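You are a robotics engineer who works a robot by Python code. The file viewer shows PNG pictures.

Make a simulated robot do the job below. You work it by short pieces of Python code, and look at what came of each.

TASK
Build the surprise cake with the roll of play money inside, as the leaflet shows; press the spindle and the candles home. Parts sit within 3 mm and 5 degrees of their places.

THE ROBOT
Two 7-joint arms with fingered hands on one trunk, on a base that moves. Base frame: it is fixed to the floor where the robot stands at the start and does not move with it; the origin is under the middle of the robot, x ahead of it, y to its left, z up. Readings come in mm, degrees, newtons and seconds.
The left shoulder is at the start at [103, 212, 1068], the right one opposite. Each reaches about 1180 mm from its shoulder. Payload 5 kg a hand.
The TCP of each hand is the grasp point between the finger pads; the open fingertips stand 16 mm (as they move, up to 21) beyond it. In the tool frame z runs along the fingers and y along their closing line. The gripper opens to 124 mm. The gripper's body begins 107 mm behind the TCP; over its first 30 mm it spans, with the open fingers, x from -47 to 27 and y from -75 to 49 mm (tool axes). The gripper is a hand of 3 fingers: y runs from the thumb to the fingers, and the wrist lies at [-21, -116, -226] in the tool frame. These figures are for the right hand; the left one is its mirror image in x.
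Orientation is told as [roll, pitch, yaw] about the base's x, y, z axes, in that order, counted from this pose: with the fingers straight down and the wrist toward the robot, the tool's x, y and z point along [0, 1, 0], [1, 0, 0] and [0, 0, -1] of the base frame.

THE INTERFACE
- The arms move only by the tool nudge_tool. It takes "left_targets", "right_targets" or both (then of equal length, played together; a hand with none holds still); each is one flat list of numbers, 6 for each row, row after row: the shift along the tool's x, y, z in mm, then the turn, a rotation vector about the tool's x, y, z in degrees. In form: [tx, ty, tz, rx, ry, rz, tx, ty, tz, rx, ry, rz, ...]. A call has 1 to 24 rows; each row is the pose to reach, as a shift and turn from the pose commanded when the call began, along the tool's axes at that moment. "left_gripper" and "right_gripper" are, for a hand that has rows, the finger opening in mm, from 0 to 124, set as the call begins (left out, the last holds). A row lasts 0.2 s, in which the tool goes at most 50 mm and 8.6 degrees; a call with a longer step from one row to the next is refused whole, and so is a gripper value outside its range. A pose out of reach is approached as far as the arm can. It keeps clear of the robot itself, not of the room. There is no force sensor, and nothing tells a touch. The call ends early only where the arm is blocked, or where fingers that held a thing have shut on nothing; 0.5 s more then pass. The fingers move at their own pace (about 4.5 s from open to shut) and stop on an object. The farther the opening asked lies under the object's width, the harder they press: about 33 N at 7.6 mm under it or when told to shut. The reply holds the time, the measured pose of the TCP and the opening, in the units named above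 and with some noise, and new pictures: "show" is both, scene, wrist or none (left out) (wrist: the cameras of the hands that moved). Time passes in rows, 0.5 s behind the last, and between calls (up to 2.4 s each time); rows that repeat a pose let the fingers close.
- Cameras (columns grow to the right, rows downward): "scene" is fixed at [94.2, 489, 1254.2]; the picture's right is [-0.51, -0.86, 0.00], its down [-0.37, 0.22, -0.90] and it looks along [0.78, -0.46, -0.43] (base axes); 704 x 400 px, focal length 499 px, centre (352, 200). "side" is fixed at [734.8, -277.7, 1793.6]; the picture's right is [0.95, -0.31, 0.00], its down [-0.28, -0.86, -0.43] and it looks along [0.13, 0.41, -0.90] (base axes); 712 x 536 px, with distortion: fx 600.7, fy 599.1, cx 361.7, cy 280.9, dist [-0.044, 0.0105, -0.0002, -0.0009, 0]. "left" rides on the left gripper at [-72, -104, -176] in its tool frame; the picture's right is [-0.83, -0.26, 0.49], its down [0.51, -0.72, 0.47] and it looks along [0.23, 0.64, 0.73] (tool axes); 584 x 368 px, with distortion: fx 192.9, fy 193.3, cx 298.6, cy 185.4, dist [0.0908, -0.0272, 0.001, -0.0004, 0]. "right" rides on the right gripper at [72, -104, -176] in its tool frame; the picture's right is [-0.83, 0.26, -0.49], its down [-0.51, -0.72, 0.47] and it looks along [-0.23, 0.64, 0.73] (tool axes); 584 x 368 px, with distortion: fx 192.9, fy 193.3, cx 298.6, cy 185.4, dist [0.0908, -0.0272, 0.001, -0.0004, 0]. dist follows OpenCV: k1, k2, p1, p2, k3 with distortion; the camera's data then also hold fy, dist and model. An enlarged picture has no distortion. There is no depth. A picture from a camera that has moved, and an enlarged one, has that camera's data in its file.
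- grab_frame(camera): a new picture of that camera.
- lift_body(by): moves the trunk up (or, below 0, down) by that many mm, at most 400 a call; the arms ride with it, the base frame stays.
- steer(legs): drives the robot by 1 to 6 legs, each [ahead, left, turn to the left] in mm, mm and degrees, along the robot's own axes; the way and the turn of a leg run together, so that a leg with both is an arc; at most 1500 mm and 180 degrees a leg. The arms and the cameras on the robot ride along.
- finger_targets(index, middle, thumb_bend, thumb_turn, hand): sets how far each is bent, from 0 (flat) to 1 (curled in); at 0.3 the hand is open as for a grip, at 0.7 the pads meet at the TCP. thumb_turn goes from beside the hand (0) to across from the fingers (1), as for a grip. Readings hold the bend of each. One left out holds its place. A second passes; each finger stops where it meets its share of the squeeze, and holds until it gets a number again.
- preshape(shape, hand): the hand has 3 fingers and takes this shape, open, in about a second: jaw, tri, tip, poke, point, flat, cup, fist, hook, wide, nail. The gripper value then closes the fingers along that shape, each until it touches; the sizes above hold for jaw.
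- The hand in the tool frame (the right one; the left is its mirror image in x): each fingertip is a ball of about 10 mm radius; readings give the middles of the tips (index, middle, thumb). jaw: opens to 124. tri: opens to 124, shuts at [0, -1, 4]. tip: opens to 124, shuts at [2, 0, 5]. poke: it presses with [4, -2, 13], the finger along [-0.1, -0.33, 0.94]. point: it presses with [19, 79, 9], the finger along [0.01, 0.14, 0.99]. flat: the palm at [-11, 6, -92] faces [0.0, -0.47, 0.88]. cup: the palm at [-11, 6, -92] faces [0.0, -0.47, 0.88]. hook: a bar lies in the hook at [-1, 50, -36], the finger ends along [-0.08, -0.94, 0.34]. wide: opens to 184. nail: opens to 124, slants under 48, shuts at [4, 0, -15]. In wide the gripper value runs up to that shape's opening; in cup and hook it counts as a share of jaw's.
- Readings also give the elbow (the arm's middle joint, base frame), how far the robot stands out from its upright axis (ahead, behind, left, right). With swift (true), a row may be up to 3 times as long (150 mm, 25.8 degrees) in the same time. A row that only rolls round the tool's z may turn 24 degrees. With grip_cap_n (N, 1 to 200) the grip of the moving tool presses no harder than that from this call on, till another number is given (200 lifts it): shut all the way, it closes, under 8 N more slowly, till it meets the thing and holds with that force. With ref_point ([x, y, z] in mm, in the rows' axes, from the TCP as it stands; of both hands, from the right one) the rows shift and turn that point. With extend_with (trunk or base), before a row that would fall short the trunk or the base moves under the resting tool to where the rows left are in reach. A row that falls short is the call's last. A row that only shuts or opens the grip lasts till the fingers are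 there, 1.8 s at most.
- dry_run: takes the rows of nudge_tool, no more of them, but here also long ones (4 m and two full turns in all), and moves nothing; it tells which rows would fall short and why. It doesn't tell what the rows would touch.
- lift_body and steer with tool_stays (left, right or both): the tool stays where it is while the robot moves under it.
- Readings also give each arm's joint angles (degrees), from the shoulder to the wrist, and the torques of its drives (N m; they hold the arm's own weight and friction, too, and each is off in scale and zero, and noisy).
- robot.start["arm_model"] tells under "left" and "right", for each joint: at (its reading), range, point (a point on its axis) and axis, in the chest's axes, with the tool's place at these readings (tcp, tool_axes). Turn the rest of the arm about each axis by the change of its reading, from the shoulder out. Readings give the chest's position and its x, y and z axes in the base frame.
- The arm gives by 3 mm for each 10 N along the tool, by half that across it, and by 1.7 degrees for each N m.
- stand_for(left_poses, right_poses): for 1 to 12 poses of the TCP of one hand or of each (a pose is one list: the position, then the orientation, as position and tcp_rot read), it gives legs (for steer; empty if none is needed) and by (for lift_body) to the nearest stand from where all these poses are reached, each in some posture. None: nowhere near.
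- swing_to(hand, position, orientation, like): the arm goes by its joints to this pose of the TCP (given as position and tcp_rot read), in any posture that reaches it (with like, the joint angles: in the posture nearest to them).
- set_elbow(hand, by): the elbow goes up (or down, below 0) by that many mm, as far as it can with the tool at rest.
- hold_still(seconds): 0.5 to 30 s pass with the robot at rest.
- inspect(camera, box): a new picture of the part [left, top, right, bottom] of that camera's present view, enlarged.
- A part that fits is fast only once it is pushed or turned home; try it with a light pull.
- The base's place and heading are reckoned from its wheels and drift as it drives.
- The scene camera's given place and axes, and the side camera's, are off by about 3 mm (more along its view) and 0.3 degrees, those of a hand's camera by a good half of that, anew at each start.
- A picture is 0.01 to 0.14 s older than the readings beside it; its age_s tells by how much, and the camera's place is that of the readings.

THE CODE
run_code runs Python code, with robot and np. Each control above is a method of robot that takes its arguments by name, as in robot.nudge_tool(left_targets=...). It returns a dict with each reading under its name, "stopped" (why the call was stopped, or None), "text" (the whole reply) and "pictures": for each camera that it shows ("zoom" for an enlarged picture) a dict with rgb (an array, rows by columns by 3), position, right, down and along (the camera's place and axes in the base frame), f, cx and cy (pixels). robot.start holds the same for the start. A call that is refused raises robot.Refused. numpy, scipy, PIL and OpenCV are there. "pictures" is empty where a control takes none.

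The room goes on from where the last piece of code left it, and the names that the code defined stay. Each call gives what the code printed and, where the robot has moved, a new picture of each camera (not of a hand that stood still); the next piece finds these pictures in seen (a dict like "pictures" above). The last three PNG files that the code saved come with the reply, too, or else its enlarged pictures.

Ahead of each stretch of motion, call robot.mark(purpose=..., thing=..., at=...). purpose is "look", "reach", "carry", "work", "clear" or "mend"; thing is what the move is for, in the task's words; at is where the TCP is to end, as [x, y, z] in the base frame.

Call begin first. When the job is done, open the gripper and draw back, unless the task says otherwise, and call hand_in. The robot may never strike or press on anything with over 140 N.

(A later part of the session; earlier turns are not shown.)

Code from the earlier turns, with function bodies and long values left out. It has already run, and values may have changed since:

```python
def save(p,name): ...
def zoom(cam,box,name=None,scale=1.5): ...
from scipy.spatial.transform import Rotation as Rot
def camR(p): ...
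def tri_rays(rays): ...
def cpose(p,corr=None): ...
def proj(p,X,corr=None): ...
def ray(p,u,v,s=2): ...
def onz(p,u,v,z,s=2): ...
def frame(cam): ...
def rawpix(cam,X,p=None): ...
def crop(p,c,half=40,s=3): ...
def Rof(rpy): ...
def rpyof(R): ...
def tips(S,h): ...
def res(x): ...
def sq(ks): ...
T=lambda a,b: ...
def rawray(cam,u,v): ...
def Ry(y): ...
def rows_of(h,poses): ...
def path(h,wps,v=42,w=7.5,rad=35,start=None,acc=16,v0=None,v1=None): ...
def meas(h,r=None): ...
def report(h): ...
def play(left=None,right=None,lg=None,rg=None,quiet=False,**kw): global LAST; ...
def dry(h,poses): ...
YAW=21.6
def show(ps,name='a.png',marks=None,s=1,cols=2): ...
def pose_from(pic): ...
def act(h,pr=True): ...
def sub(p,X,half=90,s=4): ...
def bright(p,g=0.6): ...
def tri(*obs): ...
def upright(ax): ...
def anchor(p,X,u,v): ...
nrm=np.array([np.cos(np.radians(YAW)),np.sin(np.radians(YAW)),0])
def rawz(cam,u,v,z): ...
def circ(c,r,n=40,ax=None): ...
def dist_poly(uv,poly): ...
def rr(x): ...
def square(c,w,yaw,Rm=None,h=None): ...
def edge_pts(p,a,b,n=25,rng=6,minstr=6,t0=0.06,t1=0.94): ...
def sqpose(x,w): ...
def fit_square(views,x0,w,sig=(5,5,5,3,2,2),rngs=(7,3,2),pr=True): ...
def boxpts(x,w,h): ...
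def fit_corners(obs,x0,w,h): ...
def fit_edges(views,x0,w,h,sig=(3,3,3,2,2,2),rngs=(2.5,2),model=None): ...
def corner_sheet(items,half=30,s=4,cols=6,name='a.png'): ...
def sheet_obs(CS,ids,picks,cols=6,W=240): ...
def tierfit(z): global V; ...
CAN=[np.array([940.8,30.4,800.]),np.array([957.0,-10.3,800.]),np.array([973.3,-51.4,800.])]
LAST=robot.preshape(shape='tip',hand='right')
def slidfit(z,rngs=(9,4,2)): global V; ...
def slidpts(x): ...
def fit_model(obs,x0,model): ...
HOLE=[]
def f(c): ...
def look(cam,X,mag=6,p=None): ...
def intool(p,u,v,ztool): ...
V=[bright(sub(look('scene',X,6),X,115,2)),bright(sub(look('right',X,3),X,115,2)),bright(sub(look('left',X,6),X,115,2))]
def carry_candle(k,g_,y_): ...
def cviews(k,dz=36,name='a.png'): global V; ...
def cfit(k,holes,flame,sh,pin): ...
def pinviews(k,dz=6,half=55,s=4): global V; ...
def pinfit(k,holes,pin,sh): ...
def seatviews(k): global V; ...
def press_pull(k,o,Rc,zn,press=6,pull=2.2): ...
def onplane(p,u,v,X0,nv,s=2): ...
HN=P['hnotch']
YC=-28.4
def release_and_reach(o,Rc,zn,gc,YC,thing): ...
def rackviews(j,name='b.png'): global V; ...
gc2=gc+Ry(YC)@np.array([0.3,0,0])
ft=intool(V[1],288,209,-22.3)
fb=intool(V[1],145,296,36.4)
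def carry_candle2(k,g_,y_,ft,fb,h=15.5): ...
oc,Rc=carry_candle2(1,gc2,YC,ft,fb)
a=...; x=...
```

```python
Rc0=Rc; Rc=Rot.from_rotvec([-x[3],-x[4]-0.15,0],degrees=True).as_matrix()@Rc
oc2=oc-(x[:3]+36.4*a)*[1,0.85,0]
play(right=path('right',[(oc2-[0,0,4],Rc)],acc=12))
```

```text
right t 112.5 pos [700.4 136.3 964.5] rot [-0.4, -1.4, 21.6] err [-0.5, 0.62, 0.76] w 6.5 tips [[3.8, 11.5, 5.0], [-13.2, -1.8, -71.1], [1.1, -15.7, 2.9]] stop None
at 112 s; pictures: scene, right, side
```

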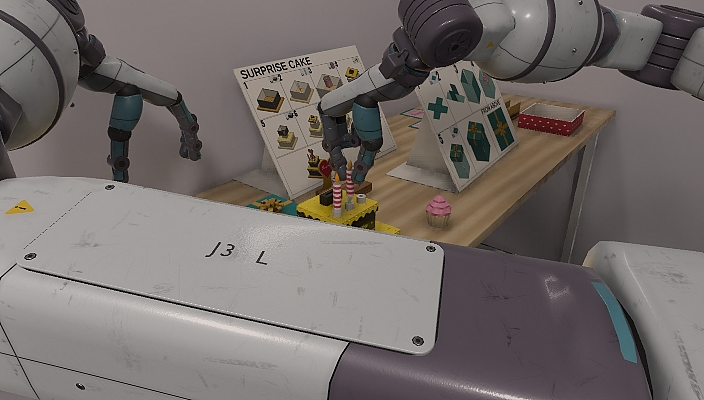

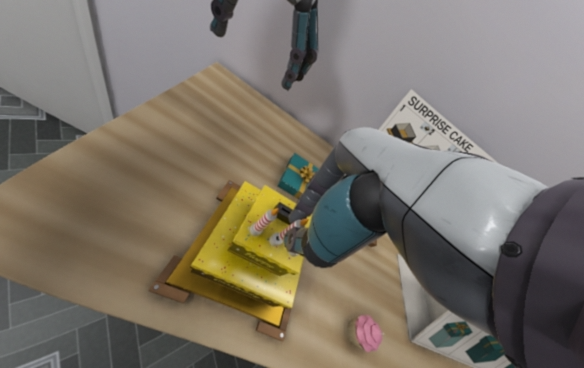

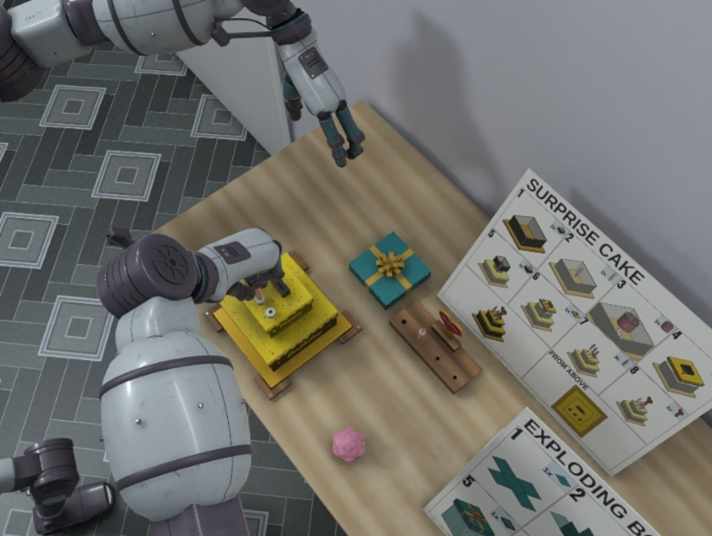

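```python
cviews(1,name='b.png'); VC=V; pinviews(1)
```

```text
at 112 s; pictures: b.png, a.png
```

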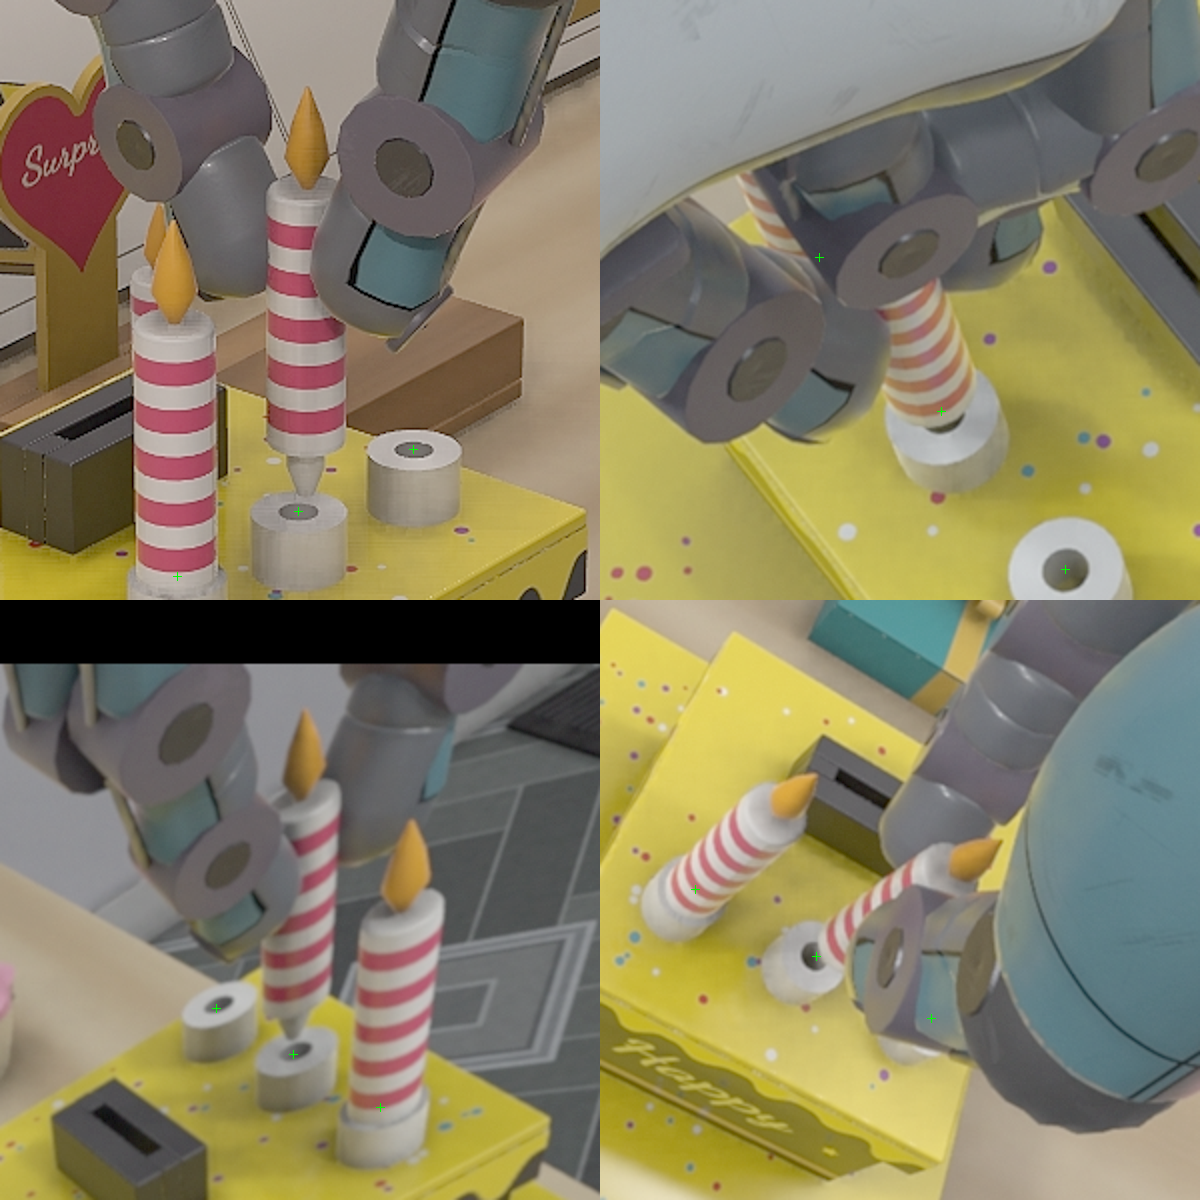

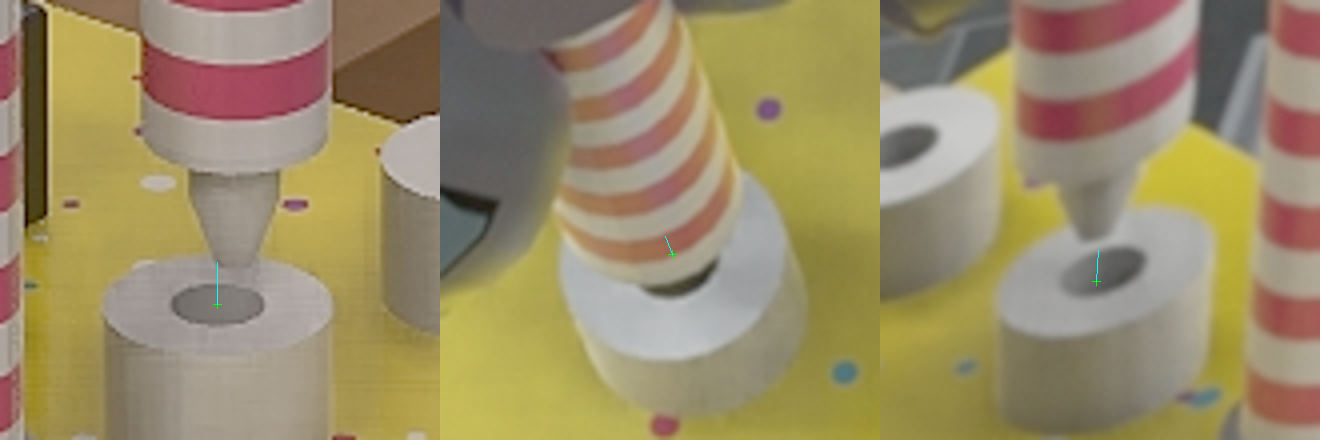

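```python
d=pinfit(1,{0:(217.5,304),1:(232,254),2:(223,272)},{0:(234,258),2:(218,229)},{1:(211,200)})
oc3=oc2-0.8*d*[1,1,0]; zm=4+d[2]
play(right=[(oc3-[0,0,z],Rc) for z in(4.8,zm)])
pinviews(1)
```

```text
tip [0.11, -1.39, 3.04] [ 1.1 -1.5  0.8  2.2 -0.1 -0.5]
right t 113.2 pos [699.4 136.4 961.8] rot [-0.4, -1.4, 21.6] err [-1.41, -0.39, 1.1] w 6.5 tips [[3.8, 11.5, 5.0], [-13.2, -1.8, -71.1], [1.1, -15.7, 2.9]] stop None
at 113 s; pictures: scene, right, side, a.png
```

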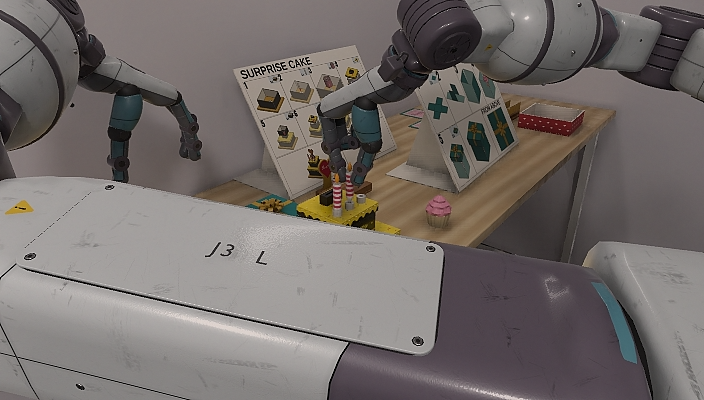

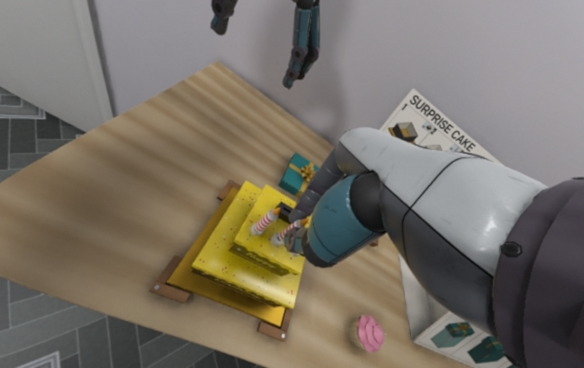

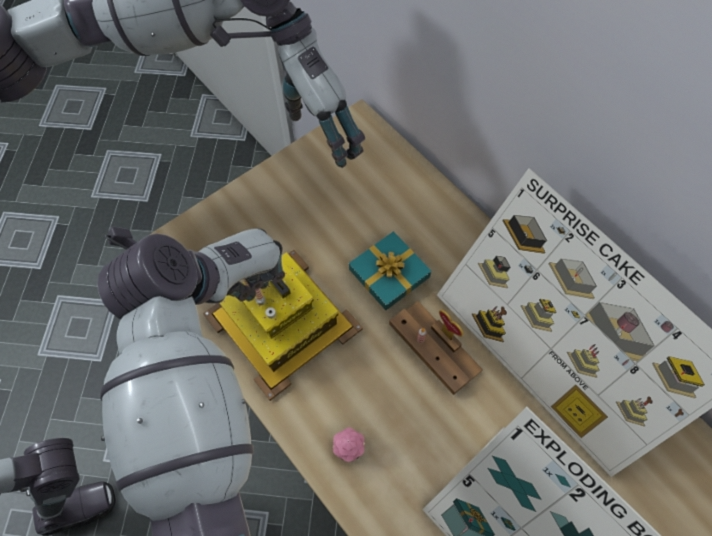

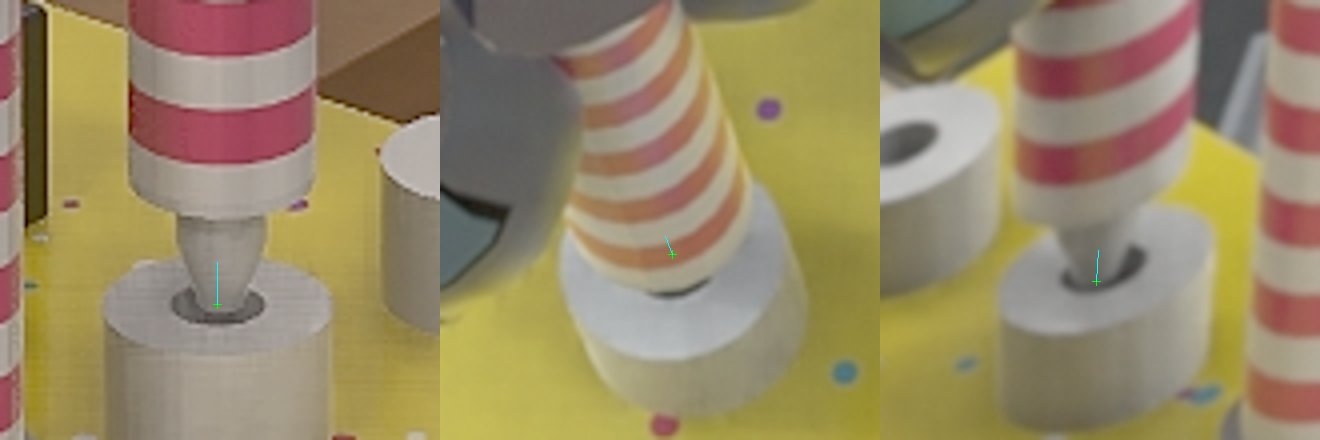

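```python
oc4=oc3+[-0.2,0.35,0]; zn=zm+9.1
robot.mark(purpose='work',thing='candle',at=(oc4-[0,0,zn]).tolist())
def press_pull(k,o,Rc,zn,press=6,pull=2.0):
    X=HOLE[k]+[0,0,2]
    play(right=[(o-[0,0,zn+z],Rc) for z in(-7,-4.5,-2,0.3,2.3,4.3,press,press)]); print(LAST['right_joint torques'])
    a=bright(sub(look('scene',X,6),X,110,3))
    play(right=[(o-[0,0,zn+z],Rc) for z in(1,-pull)]); print(LAST['right_joint torques'])
    b=bright(sub(look('scene',X,6),X,110,3))
    show([a,b],marks=HOLE+[HOLE[k]-[0,0,10]])
press_pull(1,oc4,Rc,zn)
```

```text
right t 115.1 pos [699.6 136.  952. ] rot [-0.4, -1.6, 21.6] err [-1.01, -1.14, 6.4] w 7.8 tips [[6.6, 11.0, 6.2], [-13.2, -1.8, -71.1], [1.7, -15.5, 1.8]] stop None
[36.31, -1.6, 13.88, -2.16, 0.29, -0.06, 0.2]
right t 116.0 pos [701.  136.2 953. ] rot [-0.5, -1.3, 21.6] err [0.39, -0.94, -0.6] w 6.2 tips [[5.5, 10.7, 6.3], [-12.6, -2.3, -72.4], [2.9, -16.2, 3.0]] stop None
[44.1, -1.84, 19.76, -4.7, -1.08, -0.44, 0.13]
at 116 s; pictures: scene, right, side, a.png
```

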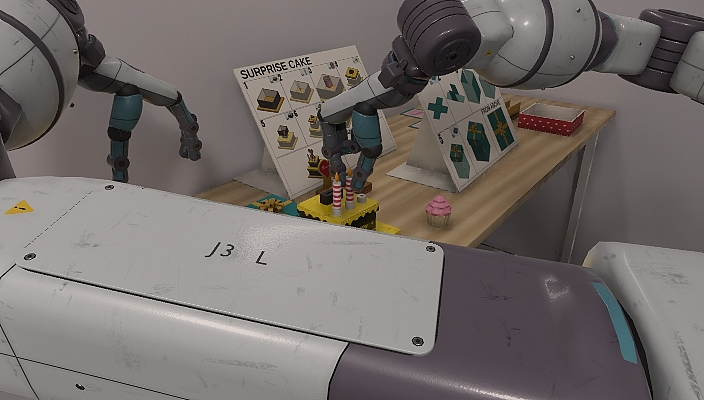

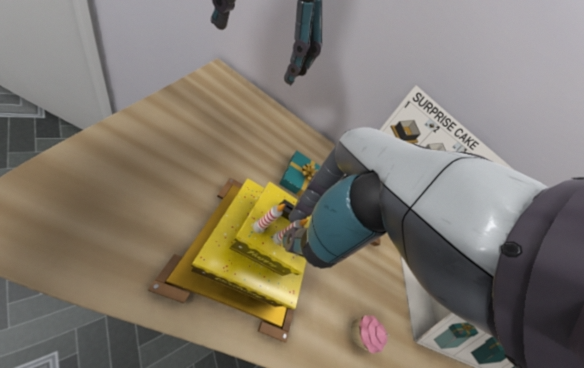

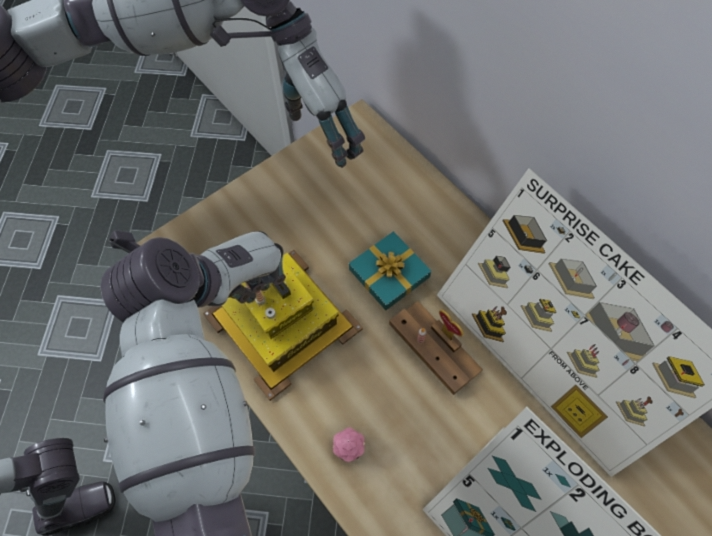

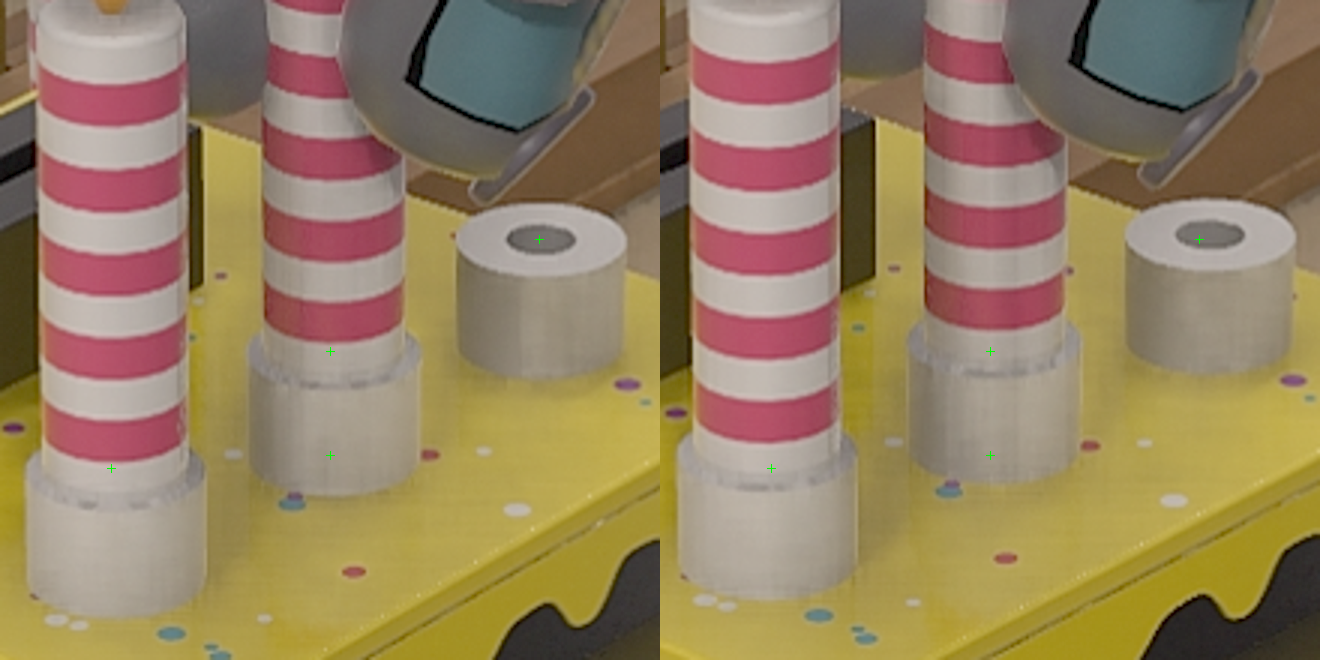

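```python
YC=-50
PIN=np.array([1.5,0.9,0])
gc=CAN[0]+[0,0,37.3]-Ry(YC)@PIN
Rc=Rot.from_euler('z',2.0,degrees=True).as_matrix()@Rc
release_and_reach(oc4,Rc,zn,gc,YC,'candle')
```

```text
19
right t 123.0 pos [938.9  28.8 837.7] rot [0.0, 0.0, -49.9] err [-0.17, -1.33, 0.4] w 27.2 tips [[2.5, 22.1, 4.3], [-12.8, -4.2, -57.5], [-0.3, -24.4, 2.7]] stop None
at 123 s; pictures: scene, right, side
```

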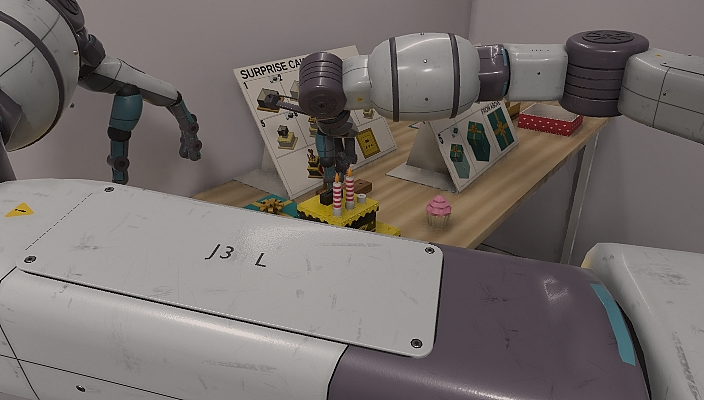

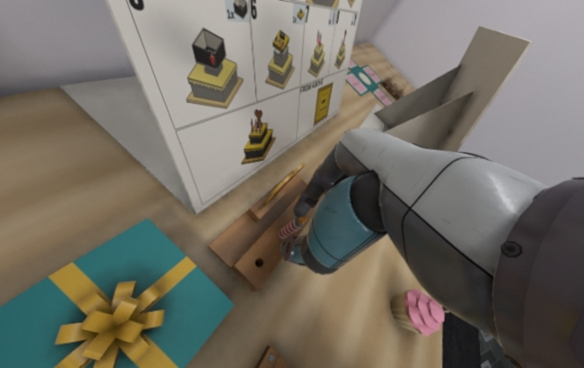

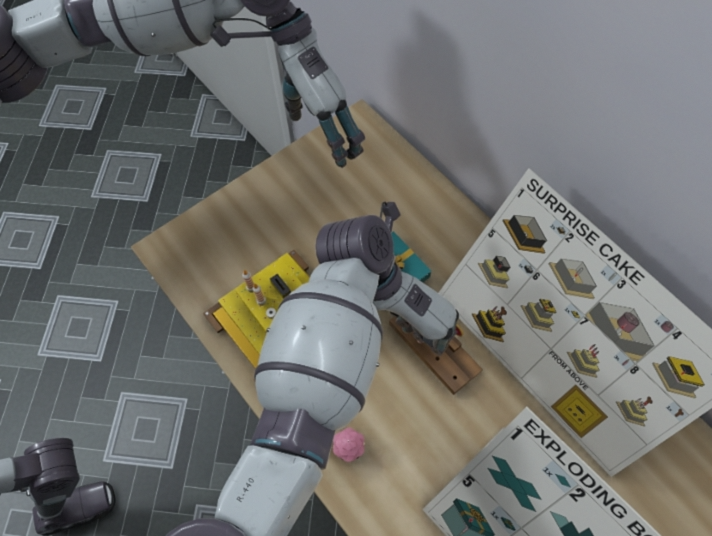

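```python
act('right'); rackviews(0)
CS=corner_sheet([('side',HOLE[2]),('scene',HOLE[2]),('side',HOLE[1]+[0,0,58.6]),('scene',HOLE[1]+[0,0,58.6]),('side',HOLE[0]+[0,0,58.6]),('scene',HOLE[0]+[0,0,58.6])])
```

```text
act right [939.6  29.5 837.8] [0.07, -0.1, -50.0] err [0.51, -0.64, 0.49]
at 123 s; pictures: b.png, a.png
```

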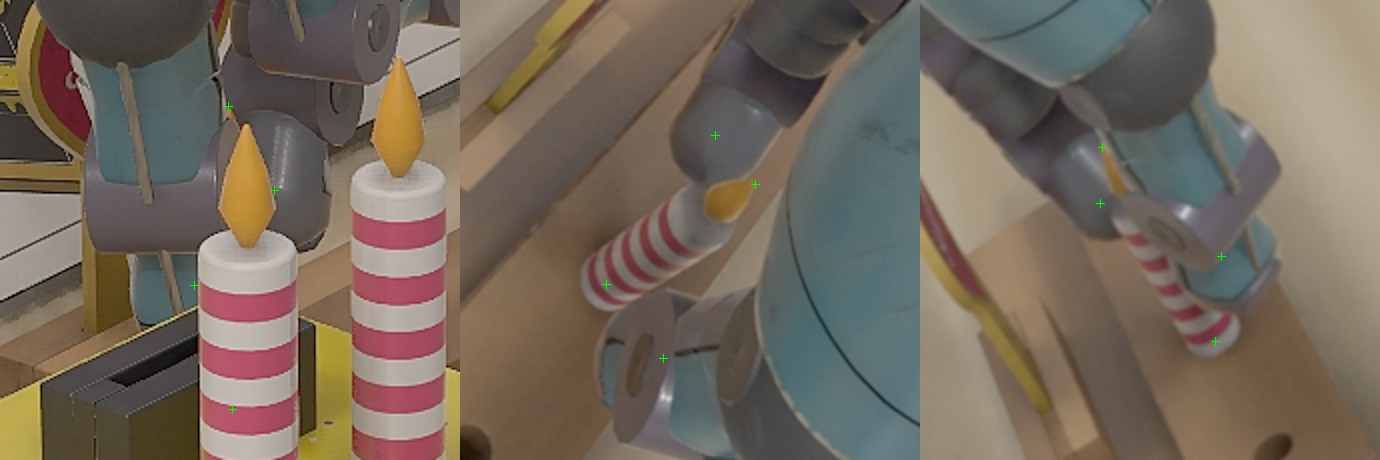

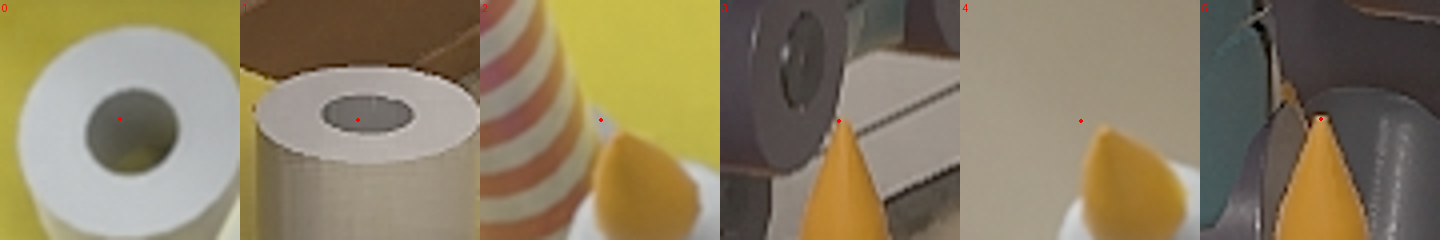

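```python
HOLE[2],e=tri((CS[0],132.5,132),(CS[1],368-240,114)); print(HOLE[2],e)
f1,e=tri((CS[2],617-480,131),(CS[3],845-720,117)); print(f1,e)
f0,e=tri((CS[4],1104-960,127),(CS[5],1321-1200,113)); print(f0,e, np.degrees(np.arctan2(*(f0-HOLE[2])[[1,0]]))-90)
HOLE[0][:2]=f0[:2]; HOLE[1][:2]=f1[:2]
print('flame in tool',intool(V[1],294,179,-21.0),'base',intool(V[1],147,285,37.5),'index',intool(V[1],261,136,4.8))
```

```text
[708.4 110.5 916. ] [0. 0.]
[698.5 137.8 974.4] [0. 0.]
[688.8 165.2 974.4] [0. 0.] 19.711365364743983
flame in tool [  2.4   0.6 -21. ] base [ 1.6 -0.1 37.5] index [ 0.4 23.1  4.8]
at 123 s; pictures: none, as the robot has not moved
```

```python
gc2=gc+Ry(YC)@np.array([1.0,0.2,0])
play(right=[(gc2,YC)]*5,rg=0,grip_cap_n=20)
rackviews(0)
```

```text
right t 124.4 pos [939.2  30.9 835.9] rot [-0.1, 0.0, -49.9] err [-0.77, 0.29, -1.4] w 9.1 tips [[3.4, 12.6, 5.4], [-11.7, -5.0, -60.4], [0.2, -13.9, 3.5]] stop None
at 124 s; pictures: scene, right, side, b.png
```

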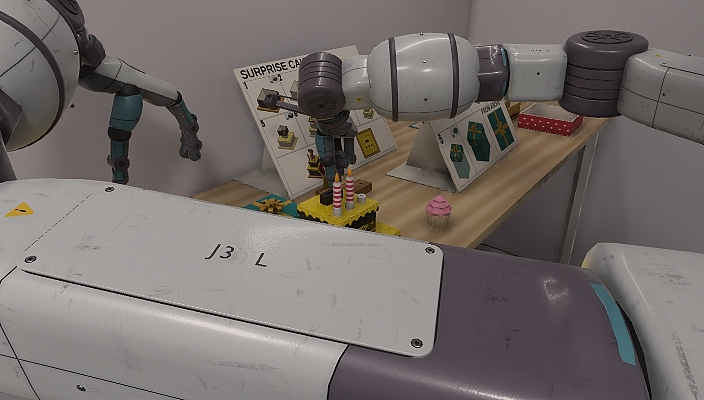

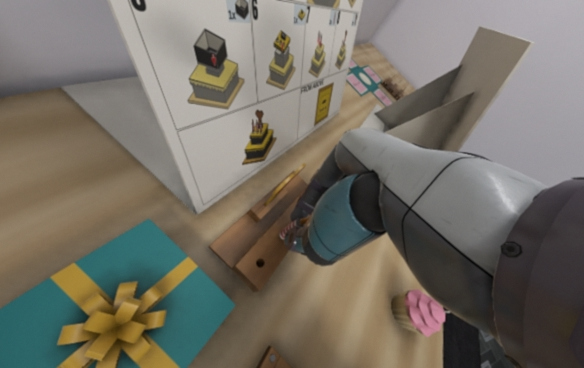

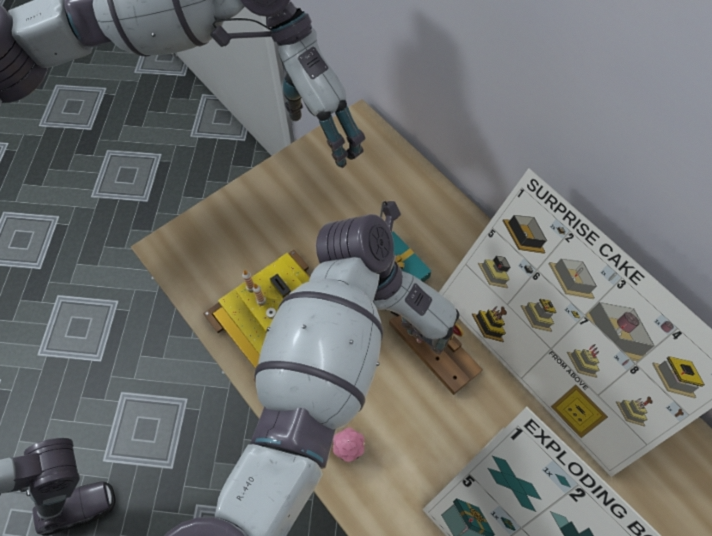

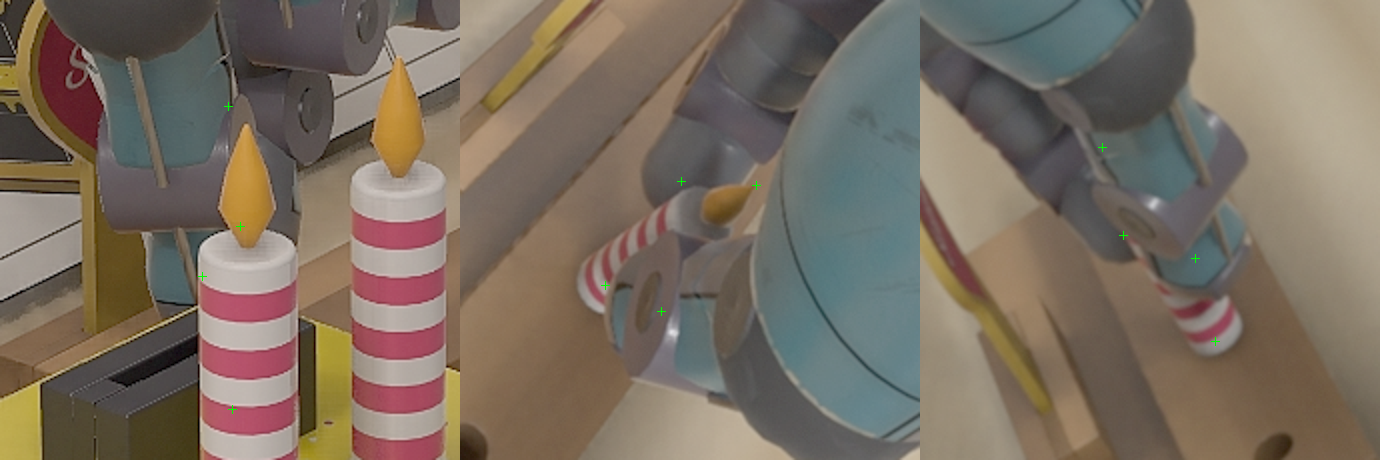

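```python
def carry3(k,g_,y_):
    oc=HOLE[k]+[0,0,52.5]-Ry(YAW)@np.array([0.8,0.2,0])
    robot.mark(purpose='carry',thing='candle',at=(oc-[0,0,15.5]).tolist())
    t_=path('right',[(g_+[0,0,60],y_),(g_+[-25,0,175],y_+(YAW-y_)*0.35),(oc+[0,0,50],YAW),(oc,YAW)],rad=[25,50,24],v=40,v0=6,v1=7); print(len(t_))
    play(right=t_); return oc
oc=carry3(2,gc2,YC)
```

```text
18
right t 128.4 pos [706.3 110.4 970.2] rot [0.0, 0.1, 21.6] err [-2.21, 0.75, 1.75] w 7.7 tips [[4.3, 13.0, 5.6], [-11.4, -2.1, -70.9], [1.2, -13.7, 2.7]] stop None
at 128 s; pictures: scene, right, side
```

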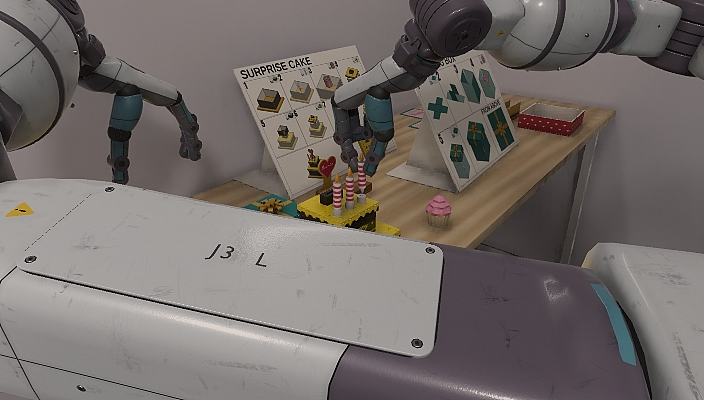

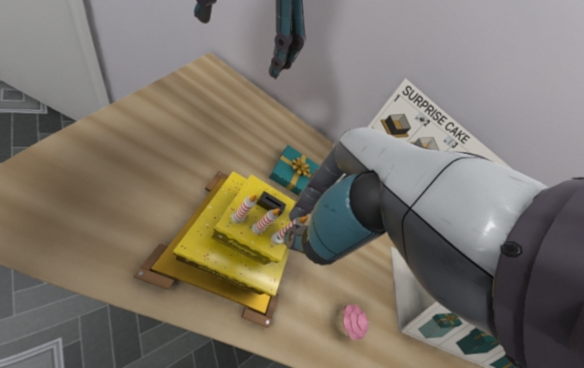

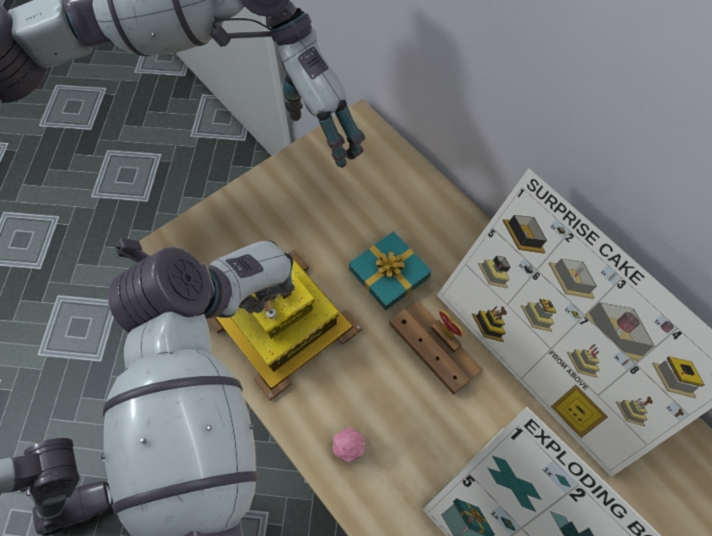

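```python
act('right'); cviews(2)
```

```text
act right [708.1 109.1 968.8] [-0.06, 0.18, 21.57] err [-0.42, -0.55, 0.39]
at 128 s; pictures: a.png
```

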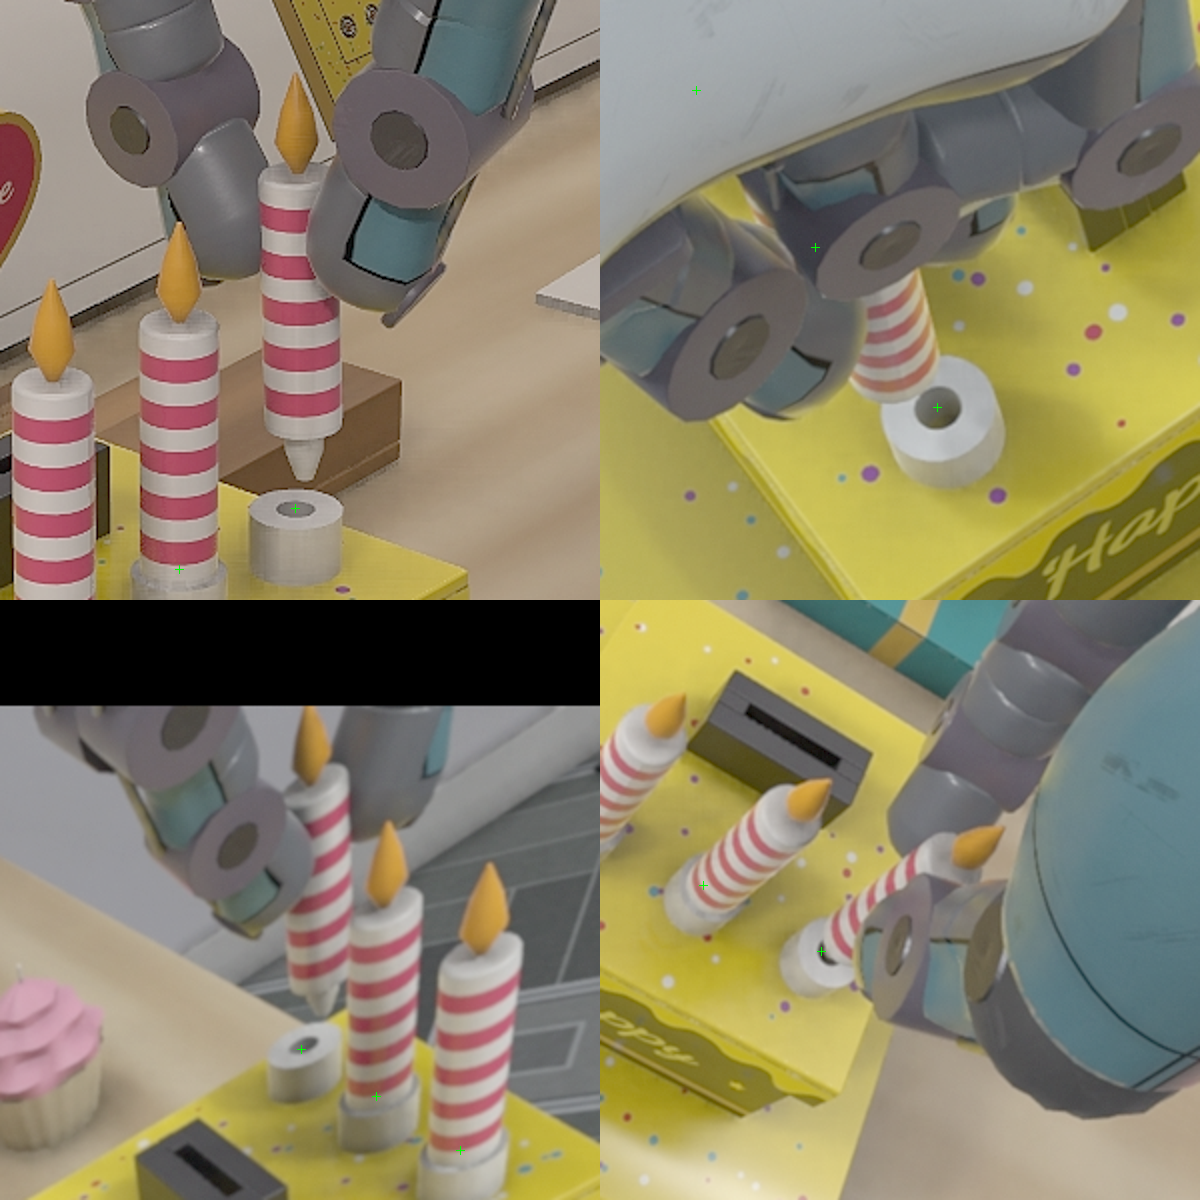

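```python
x,a=cfit(2,{0:(295.5,509),2:(305,444.5),3:(229,351)},{0:(295,70),2:(308,95),3:(407,226)},{0:(304,423),1:(295,363)},{0:(305,477),2:(323,412)})
assert np.abs(x[3:5]).max()<7
Rc=Rot.from_rotvec([-x[3],-x[4]-0.15,0],degrees=True).as_matrix()@Ry(YAW)
oc2=oc-(x[:3]+37*a)*[0.85,0.85,0]; z1=x[2]-9-2.7
play(right=path('right',[(oc2-[0,0,z1],Rc)],acc=12))
```

```text
shoulder [-3.3  0.7 16.5] tilt [-1.   2.1] pin 9.4 tip [-3.6  0.5  7.1] grip [-1.9  1.3 53.4] res [ 0.7 -0.5  0.1  0.7 -1.  -0.5 -0.  -0.   0.3 -0.5  0.2  0.6 -0.2 -0.9]
right t 129.3 pos [708.2 108.  964.5] rot [0.0, -2.5, 21.6] err [-1.95, -0.53, 0.82] w 7.7 tips [[4.3, 13.0, 5.6], [-11.4, -2.1, -70.9], [1.2, -13.7, 2.7]] stop None
at 129 s; pictures: scene, right, side
```

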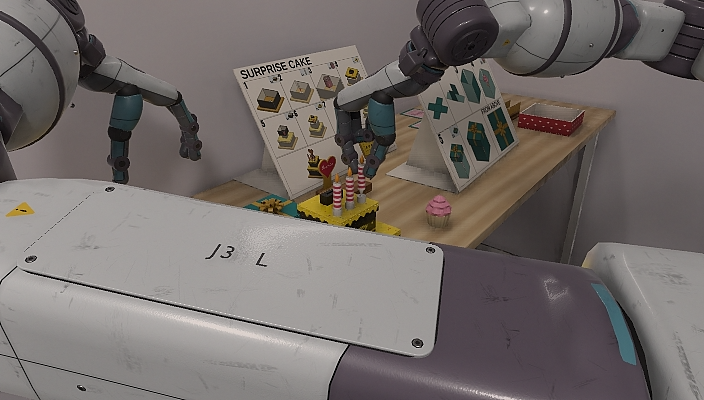

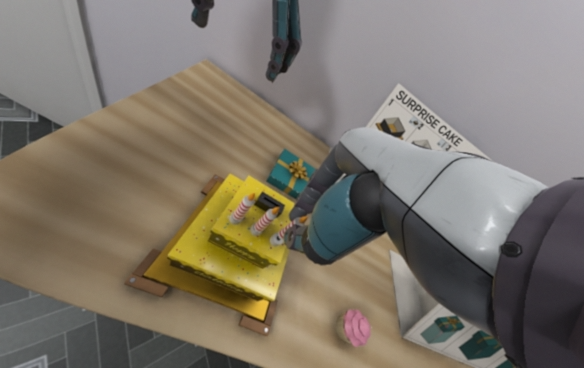

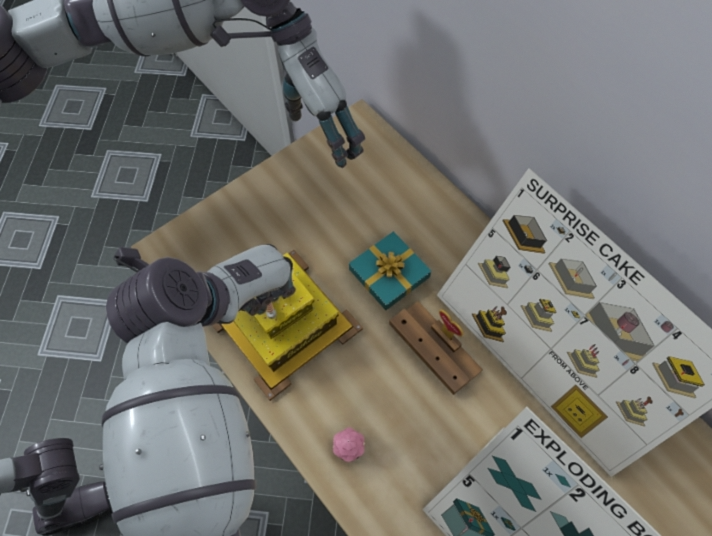

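```python
pinviews(2)
```

```text
at 129 s; pictures: a.png
```

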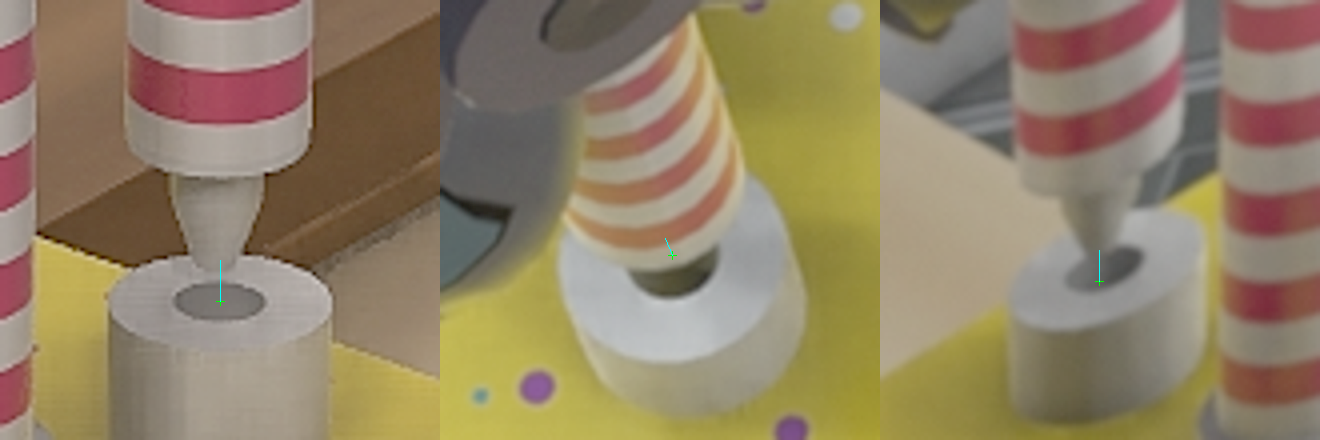

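```python
d=pinfit(2,{0:(220,301),1:(232,256),2:(225,269)},{0:(216,263),2:(221,248)},{1:(214,186)})
assert np.linalg.norm(d[:2])<1.0
oc4=oc2-0.8*d*[1,1,0]; zn=z1+d[2]+9.1
robot.mark(purpose='work',thing='candle',at=(oc4-[0,0,zn]).tolist())
def press_pull(k,o,Rc,zn,press=6,pull=2.0):
    X=HOLE[k]+[0,0,2]
    play(right=[(o-[0,0,zn+z],Rc) for z in(-9.5,-7,-4.5,-2,0.3,2.3,4.3,press,press)]); print(LAST['right_joint torques'])
    a=bright(sub(look('scene',X,6),X,110,3))
    play(right=[(o-[0,0,zn+z],Rc) for z in(1,-pull)]); print(LAST['right_joint torques'])
    b=bright(sub(look('scene',X,6),X,110,3))
    show([a,b],marks=HOLE+[HOLE[k]-[0,0,10]])
press_pull(2,oc4,Rc,zn)
```

```text
tip [0.4, 0.15, 2.55] [-0.6  1.6 -1.3 -2.  -0.4 -0.3]
right t 131.3 pos [709.6 107.4 951.7] rot [0.2, -2.8, 21.4] err [-0.22, -1.01, 5.67] w 8.7 tips [[3.6, 13.3, 4.6], [-11.4, -2.1, -70.9], [2.0, -12.9, 2.5]] stop None
[36.94, -2.59, 13.26, -3.07, -0.33, 0.0, 0.31]
right t 132.1 pos [711.  107.3 954.8] rot [0.0, -2.6, 21.6] err [1.18, -1.11, 0.77] w 9.0 tips [[3.6, 13.3, 4.6], [-11.4, -2.1, -70.9], [2.0, -12.9, 2.5]] stop None
[43.64, -3.19, 19.7, -5.22, -1.27, -0.4, 0.49]
at 132 s; pictures: scene, right, side, a.png
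```

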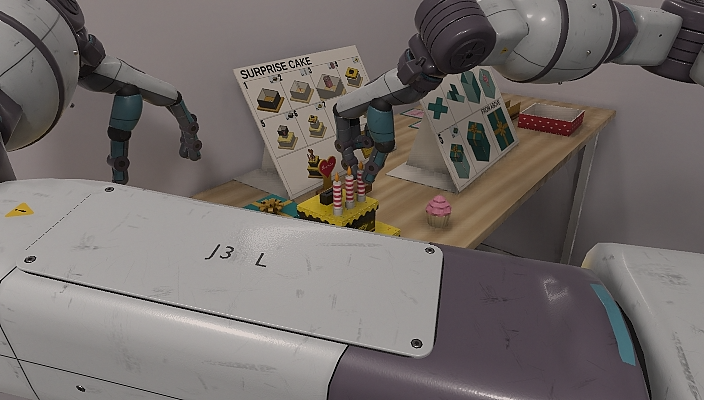

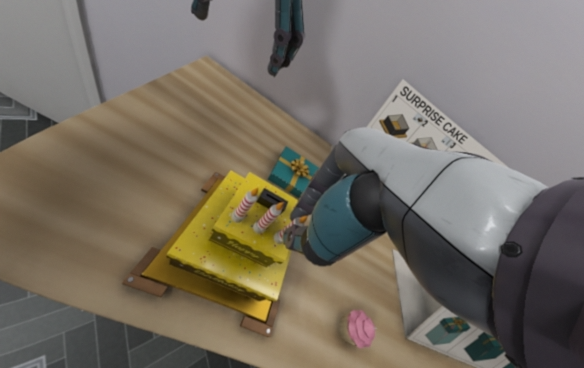

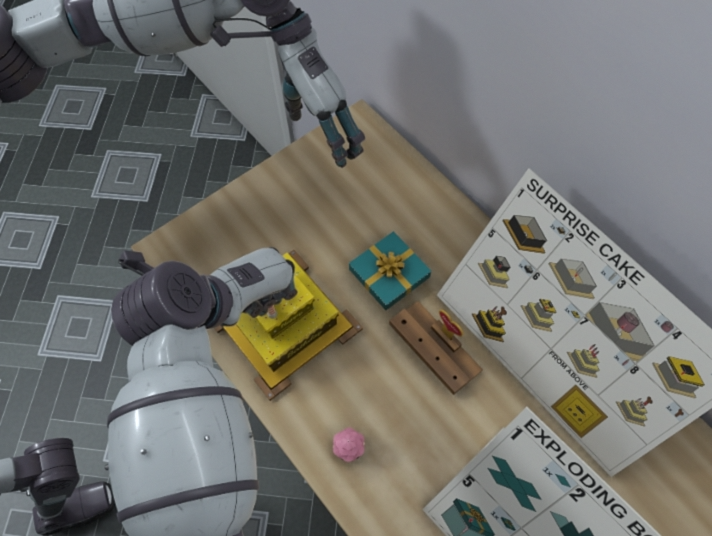

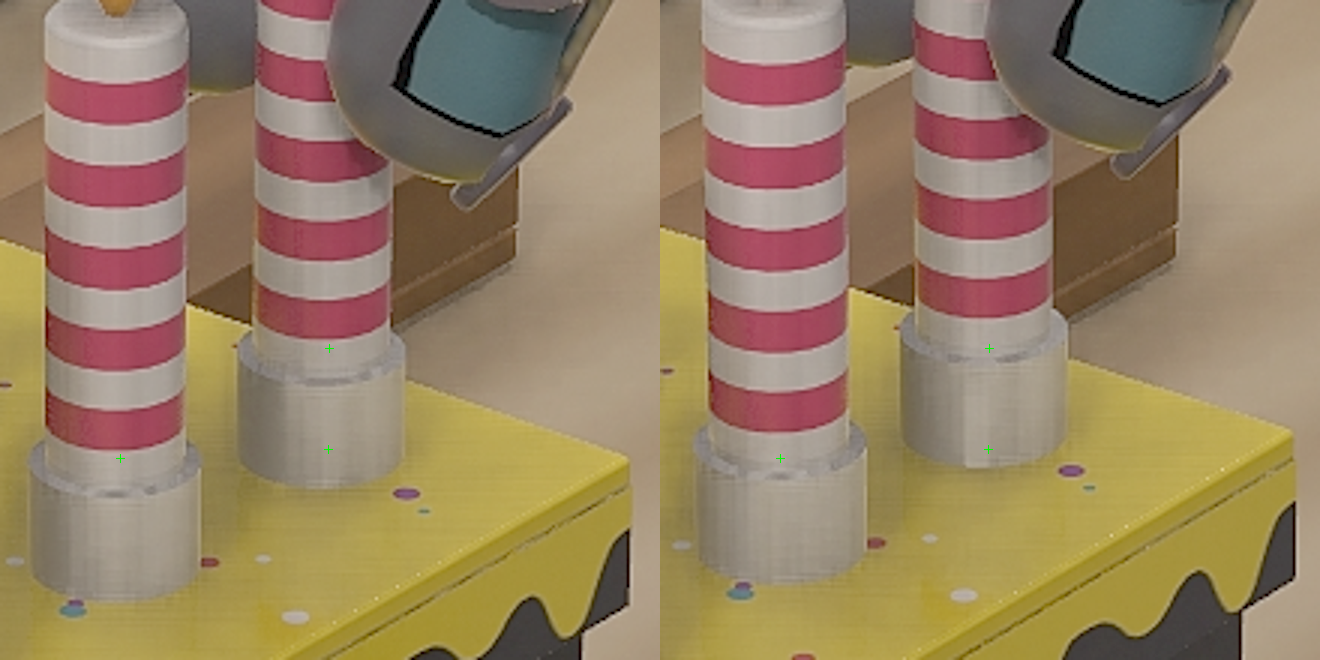

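```python
RH=Rof([0,-3,YAW])
HM=HN+1.4*nrm
gh=np.array([HM[0],HM[1],855.])-RH@np.array([-3.0,0,4.3])
dry('right',[(gh+[-10,0,150],RH),(gh,RH),(gh+[0,0,150],RH),([733,152,1020],RH),([733,152,980],RH)])
Rc=Rot.from_euler('z',1.0,degrees=True).as_matrix()@Rc
n0=oc4-[0,0,zn+0.5]
robot.mark(purpose='clear',thing='candle',at=(n0+[0,0,65]).tolist())
play(right=[(n0,Rc)],quiet=True)
play(right=[(n0,Rc)],rg=25,quiet=True)
play(right=path('right',[(n0+[0,0,62],Rc),(n0+[40,-15,70],RH)],rad=16,v0=10))
LAST=robot.preshape(shape='jaw',hand='right')
robot.mark(purpose='reach',thing='heart topper',at=gh.tolist())
t_=path('right',[(gh+[-15,3,125],RH),(gh+[0,0,32],RH)],rad=60,v=28,v1=8); print(len(t_))
play(right=t_,rg=22)
```

```text
every row is in reach
right fingertips at the last pose, as now bent (base frame): [[744.0, 159.0, 976.0], [732.0, 138.0, 1051.0], [720.0, 149.0, 977.0]]
right t 135.9 pos [ 750.6   93.  1022.3] rot [0.1, -3.0, 21.6] err [0.78, -0.41, 0.77] w 27.2 tips [[2.1, 21.8, 5.7], [-12.3, -4.7, -57.3], [-0.5, -24.1, 3.1]] stop None
13
right t 139.9 pos [988.   30.3 892.7] rot [0.0, -3.2, 21.5] err [1.28, 2.25, 1.41] w 23.2 tips [[8.2, 20.9, 5.3], [-16.5, 20.7, 4.1], [0.0, -22.7, 3.1]] stop None
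at 140 s; pictures: scene, right, side
```

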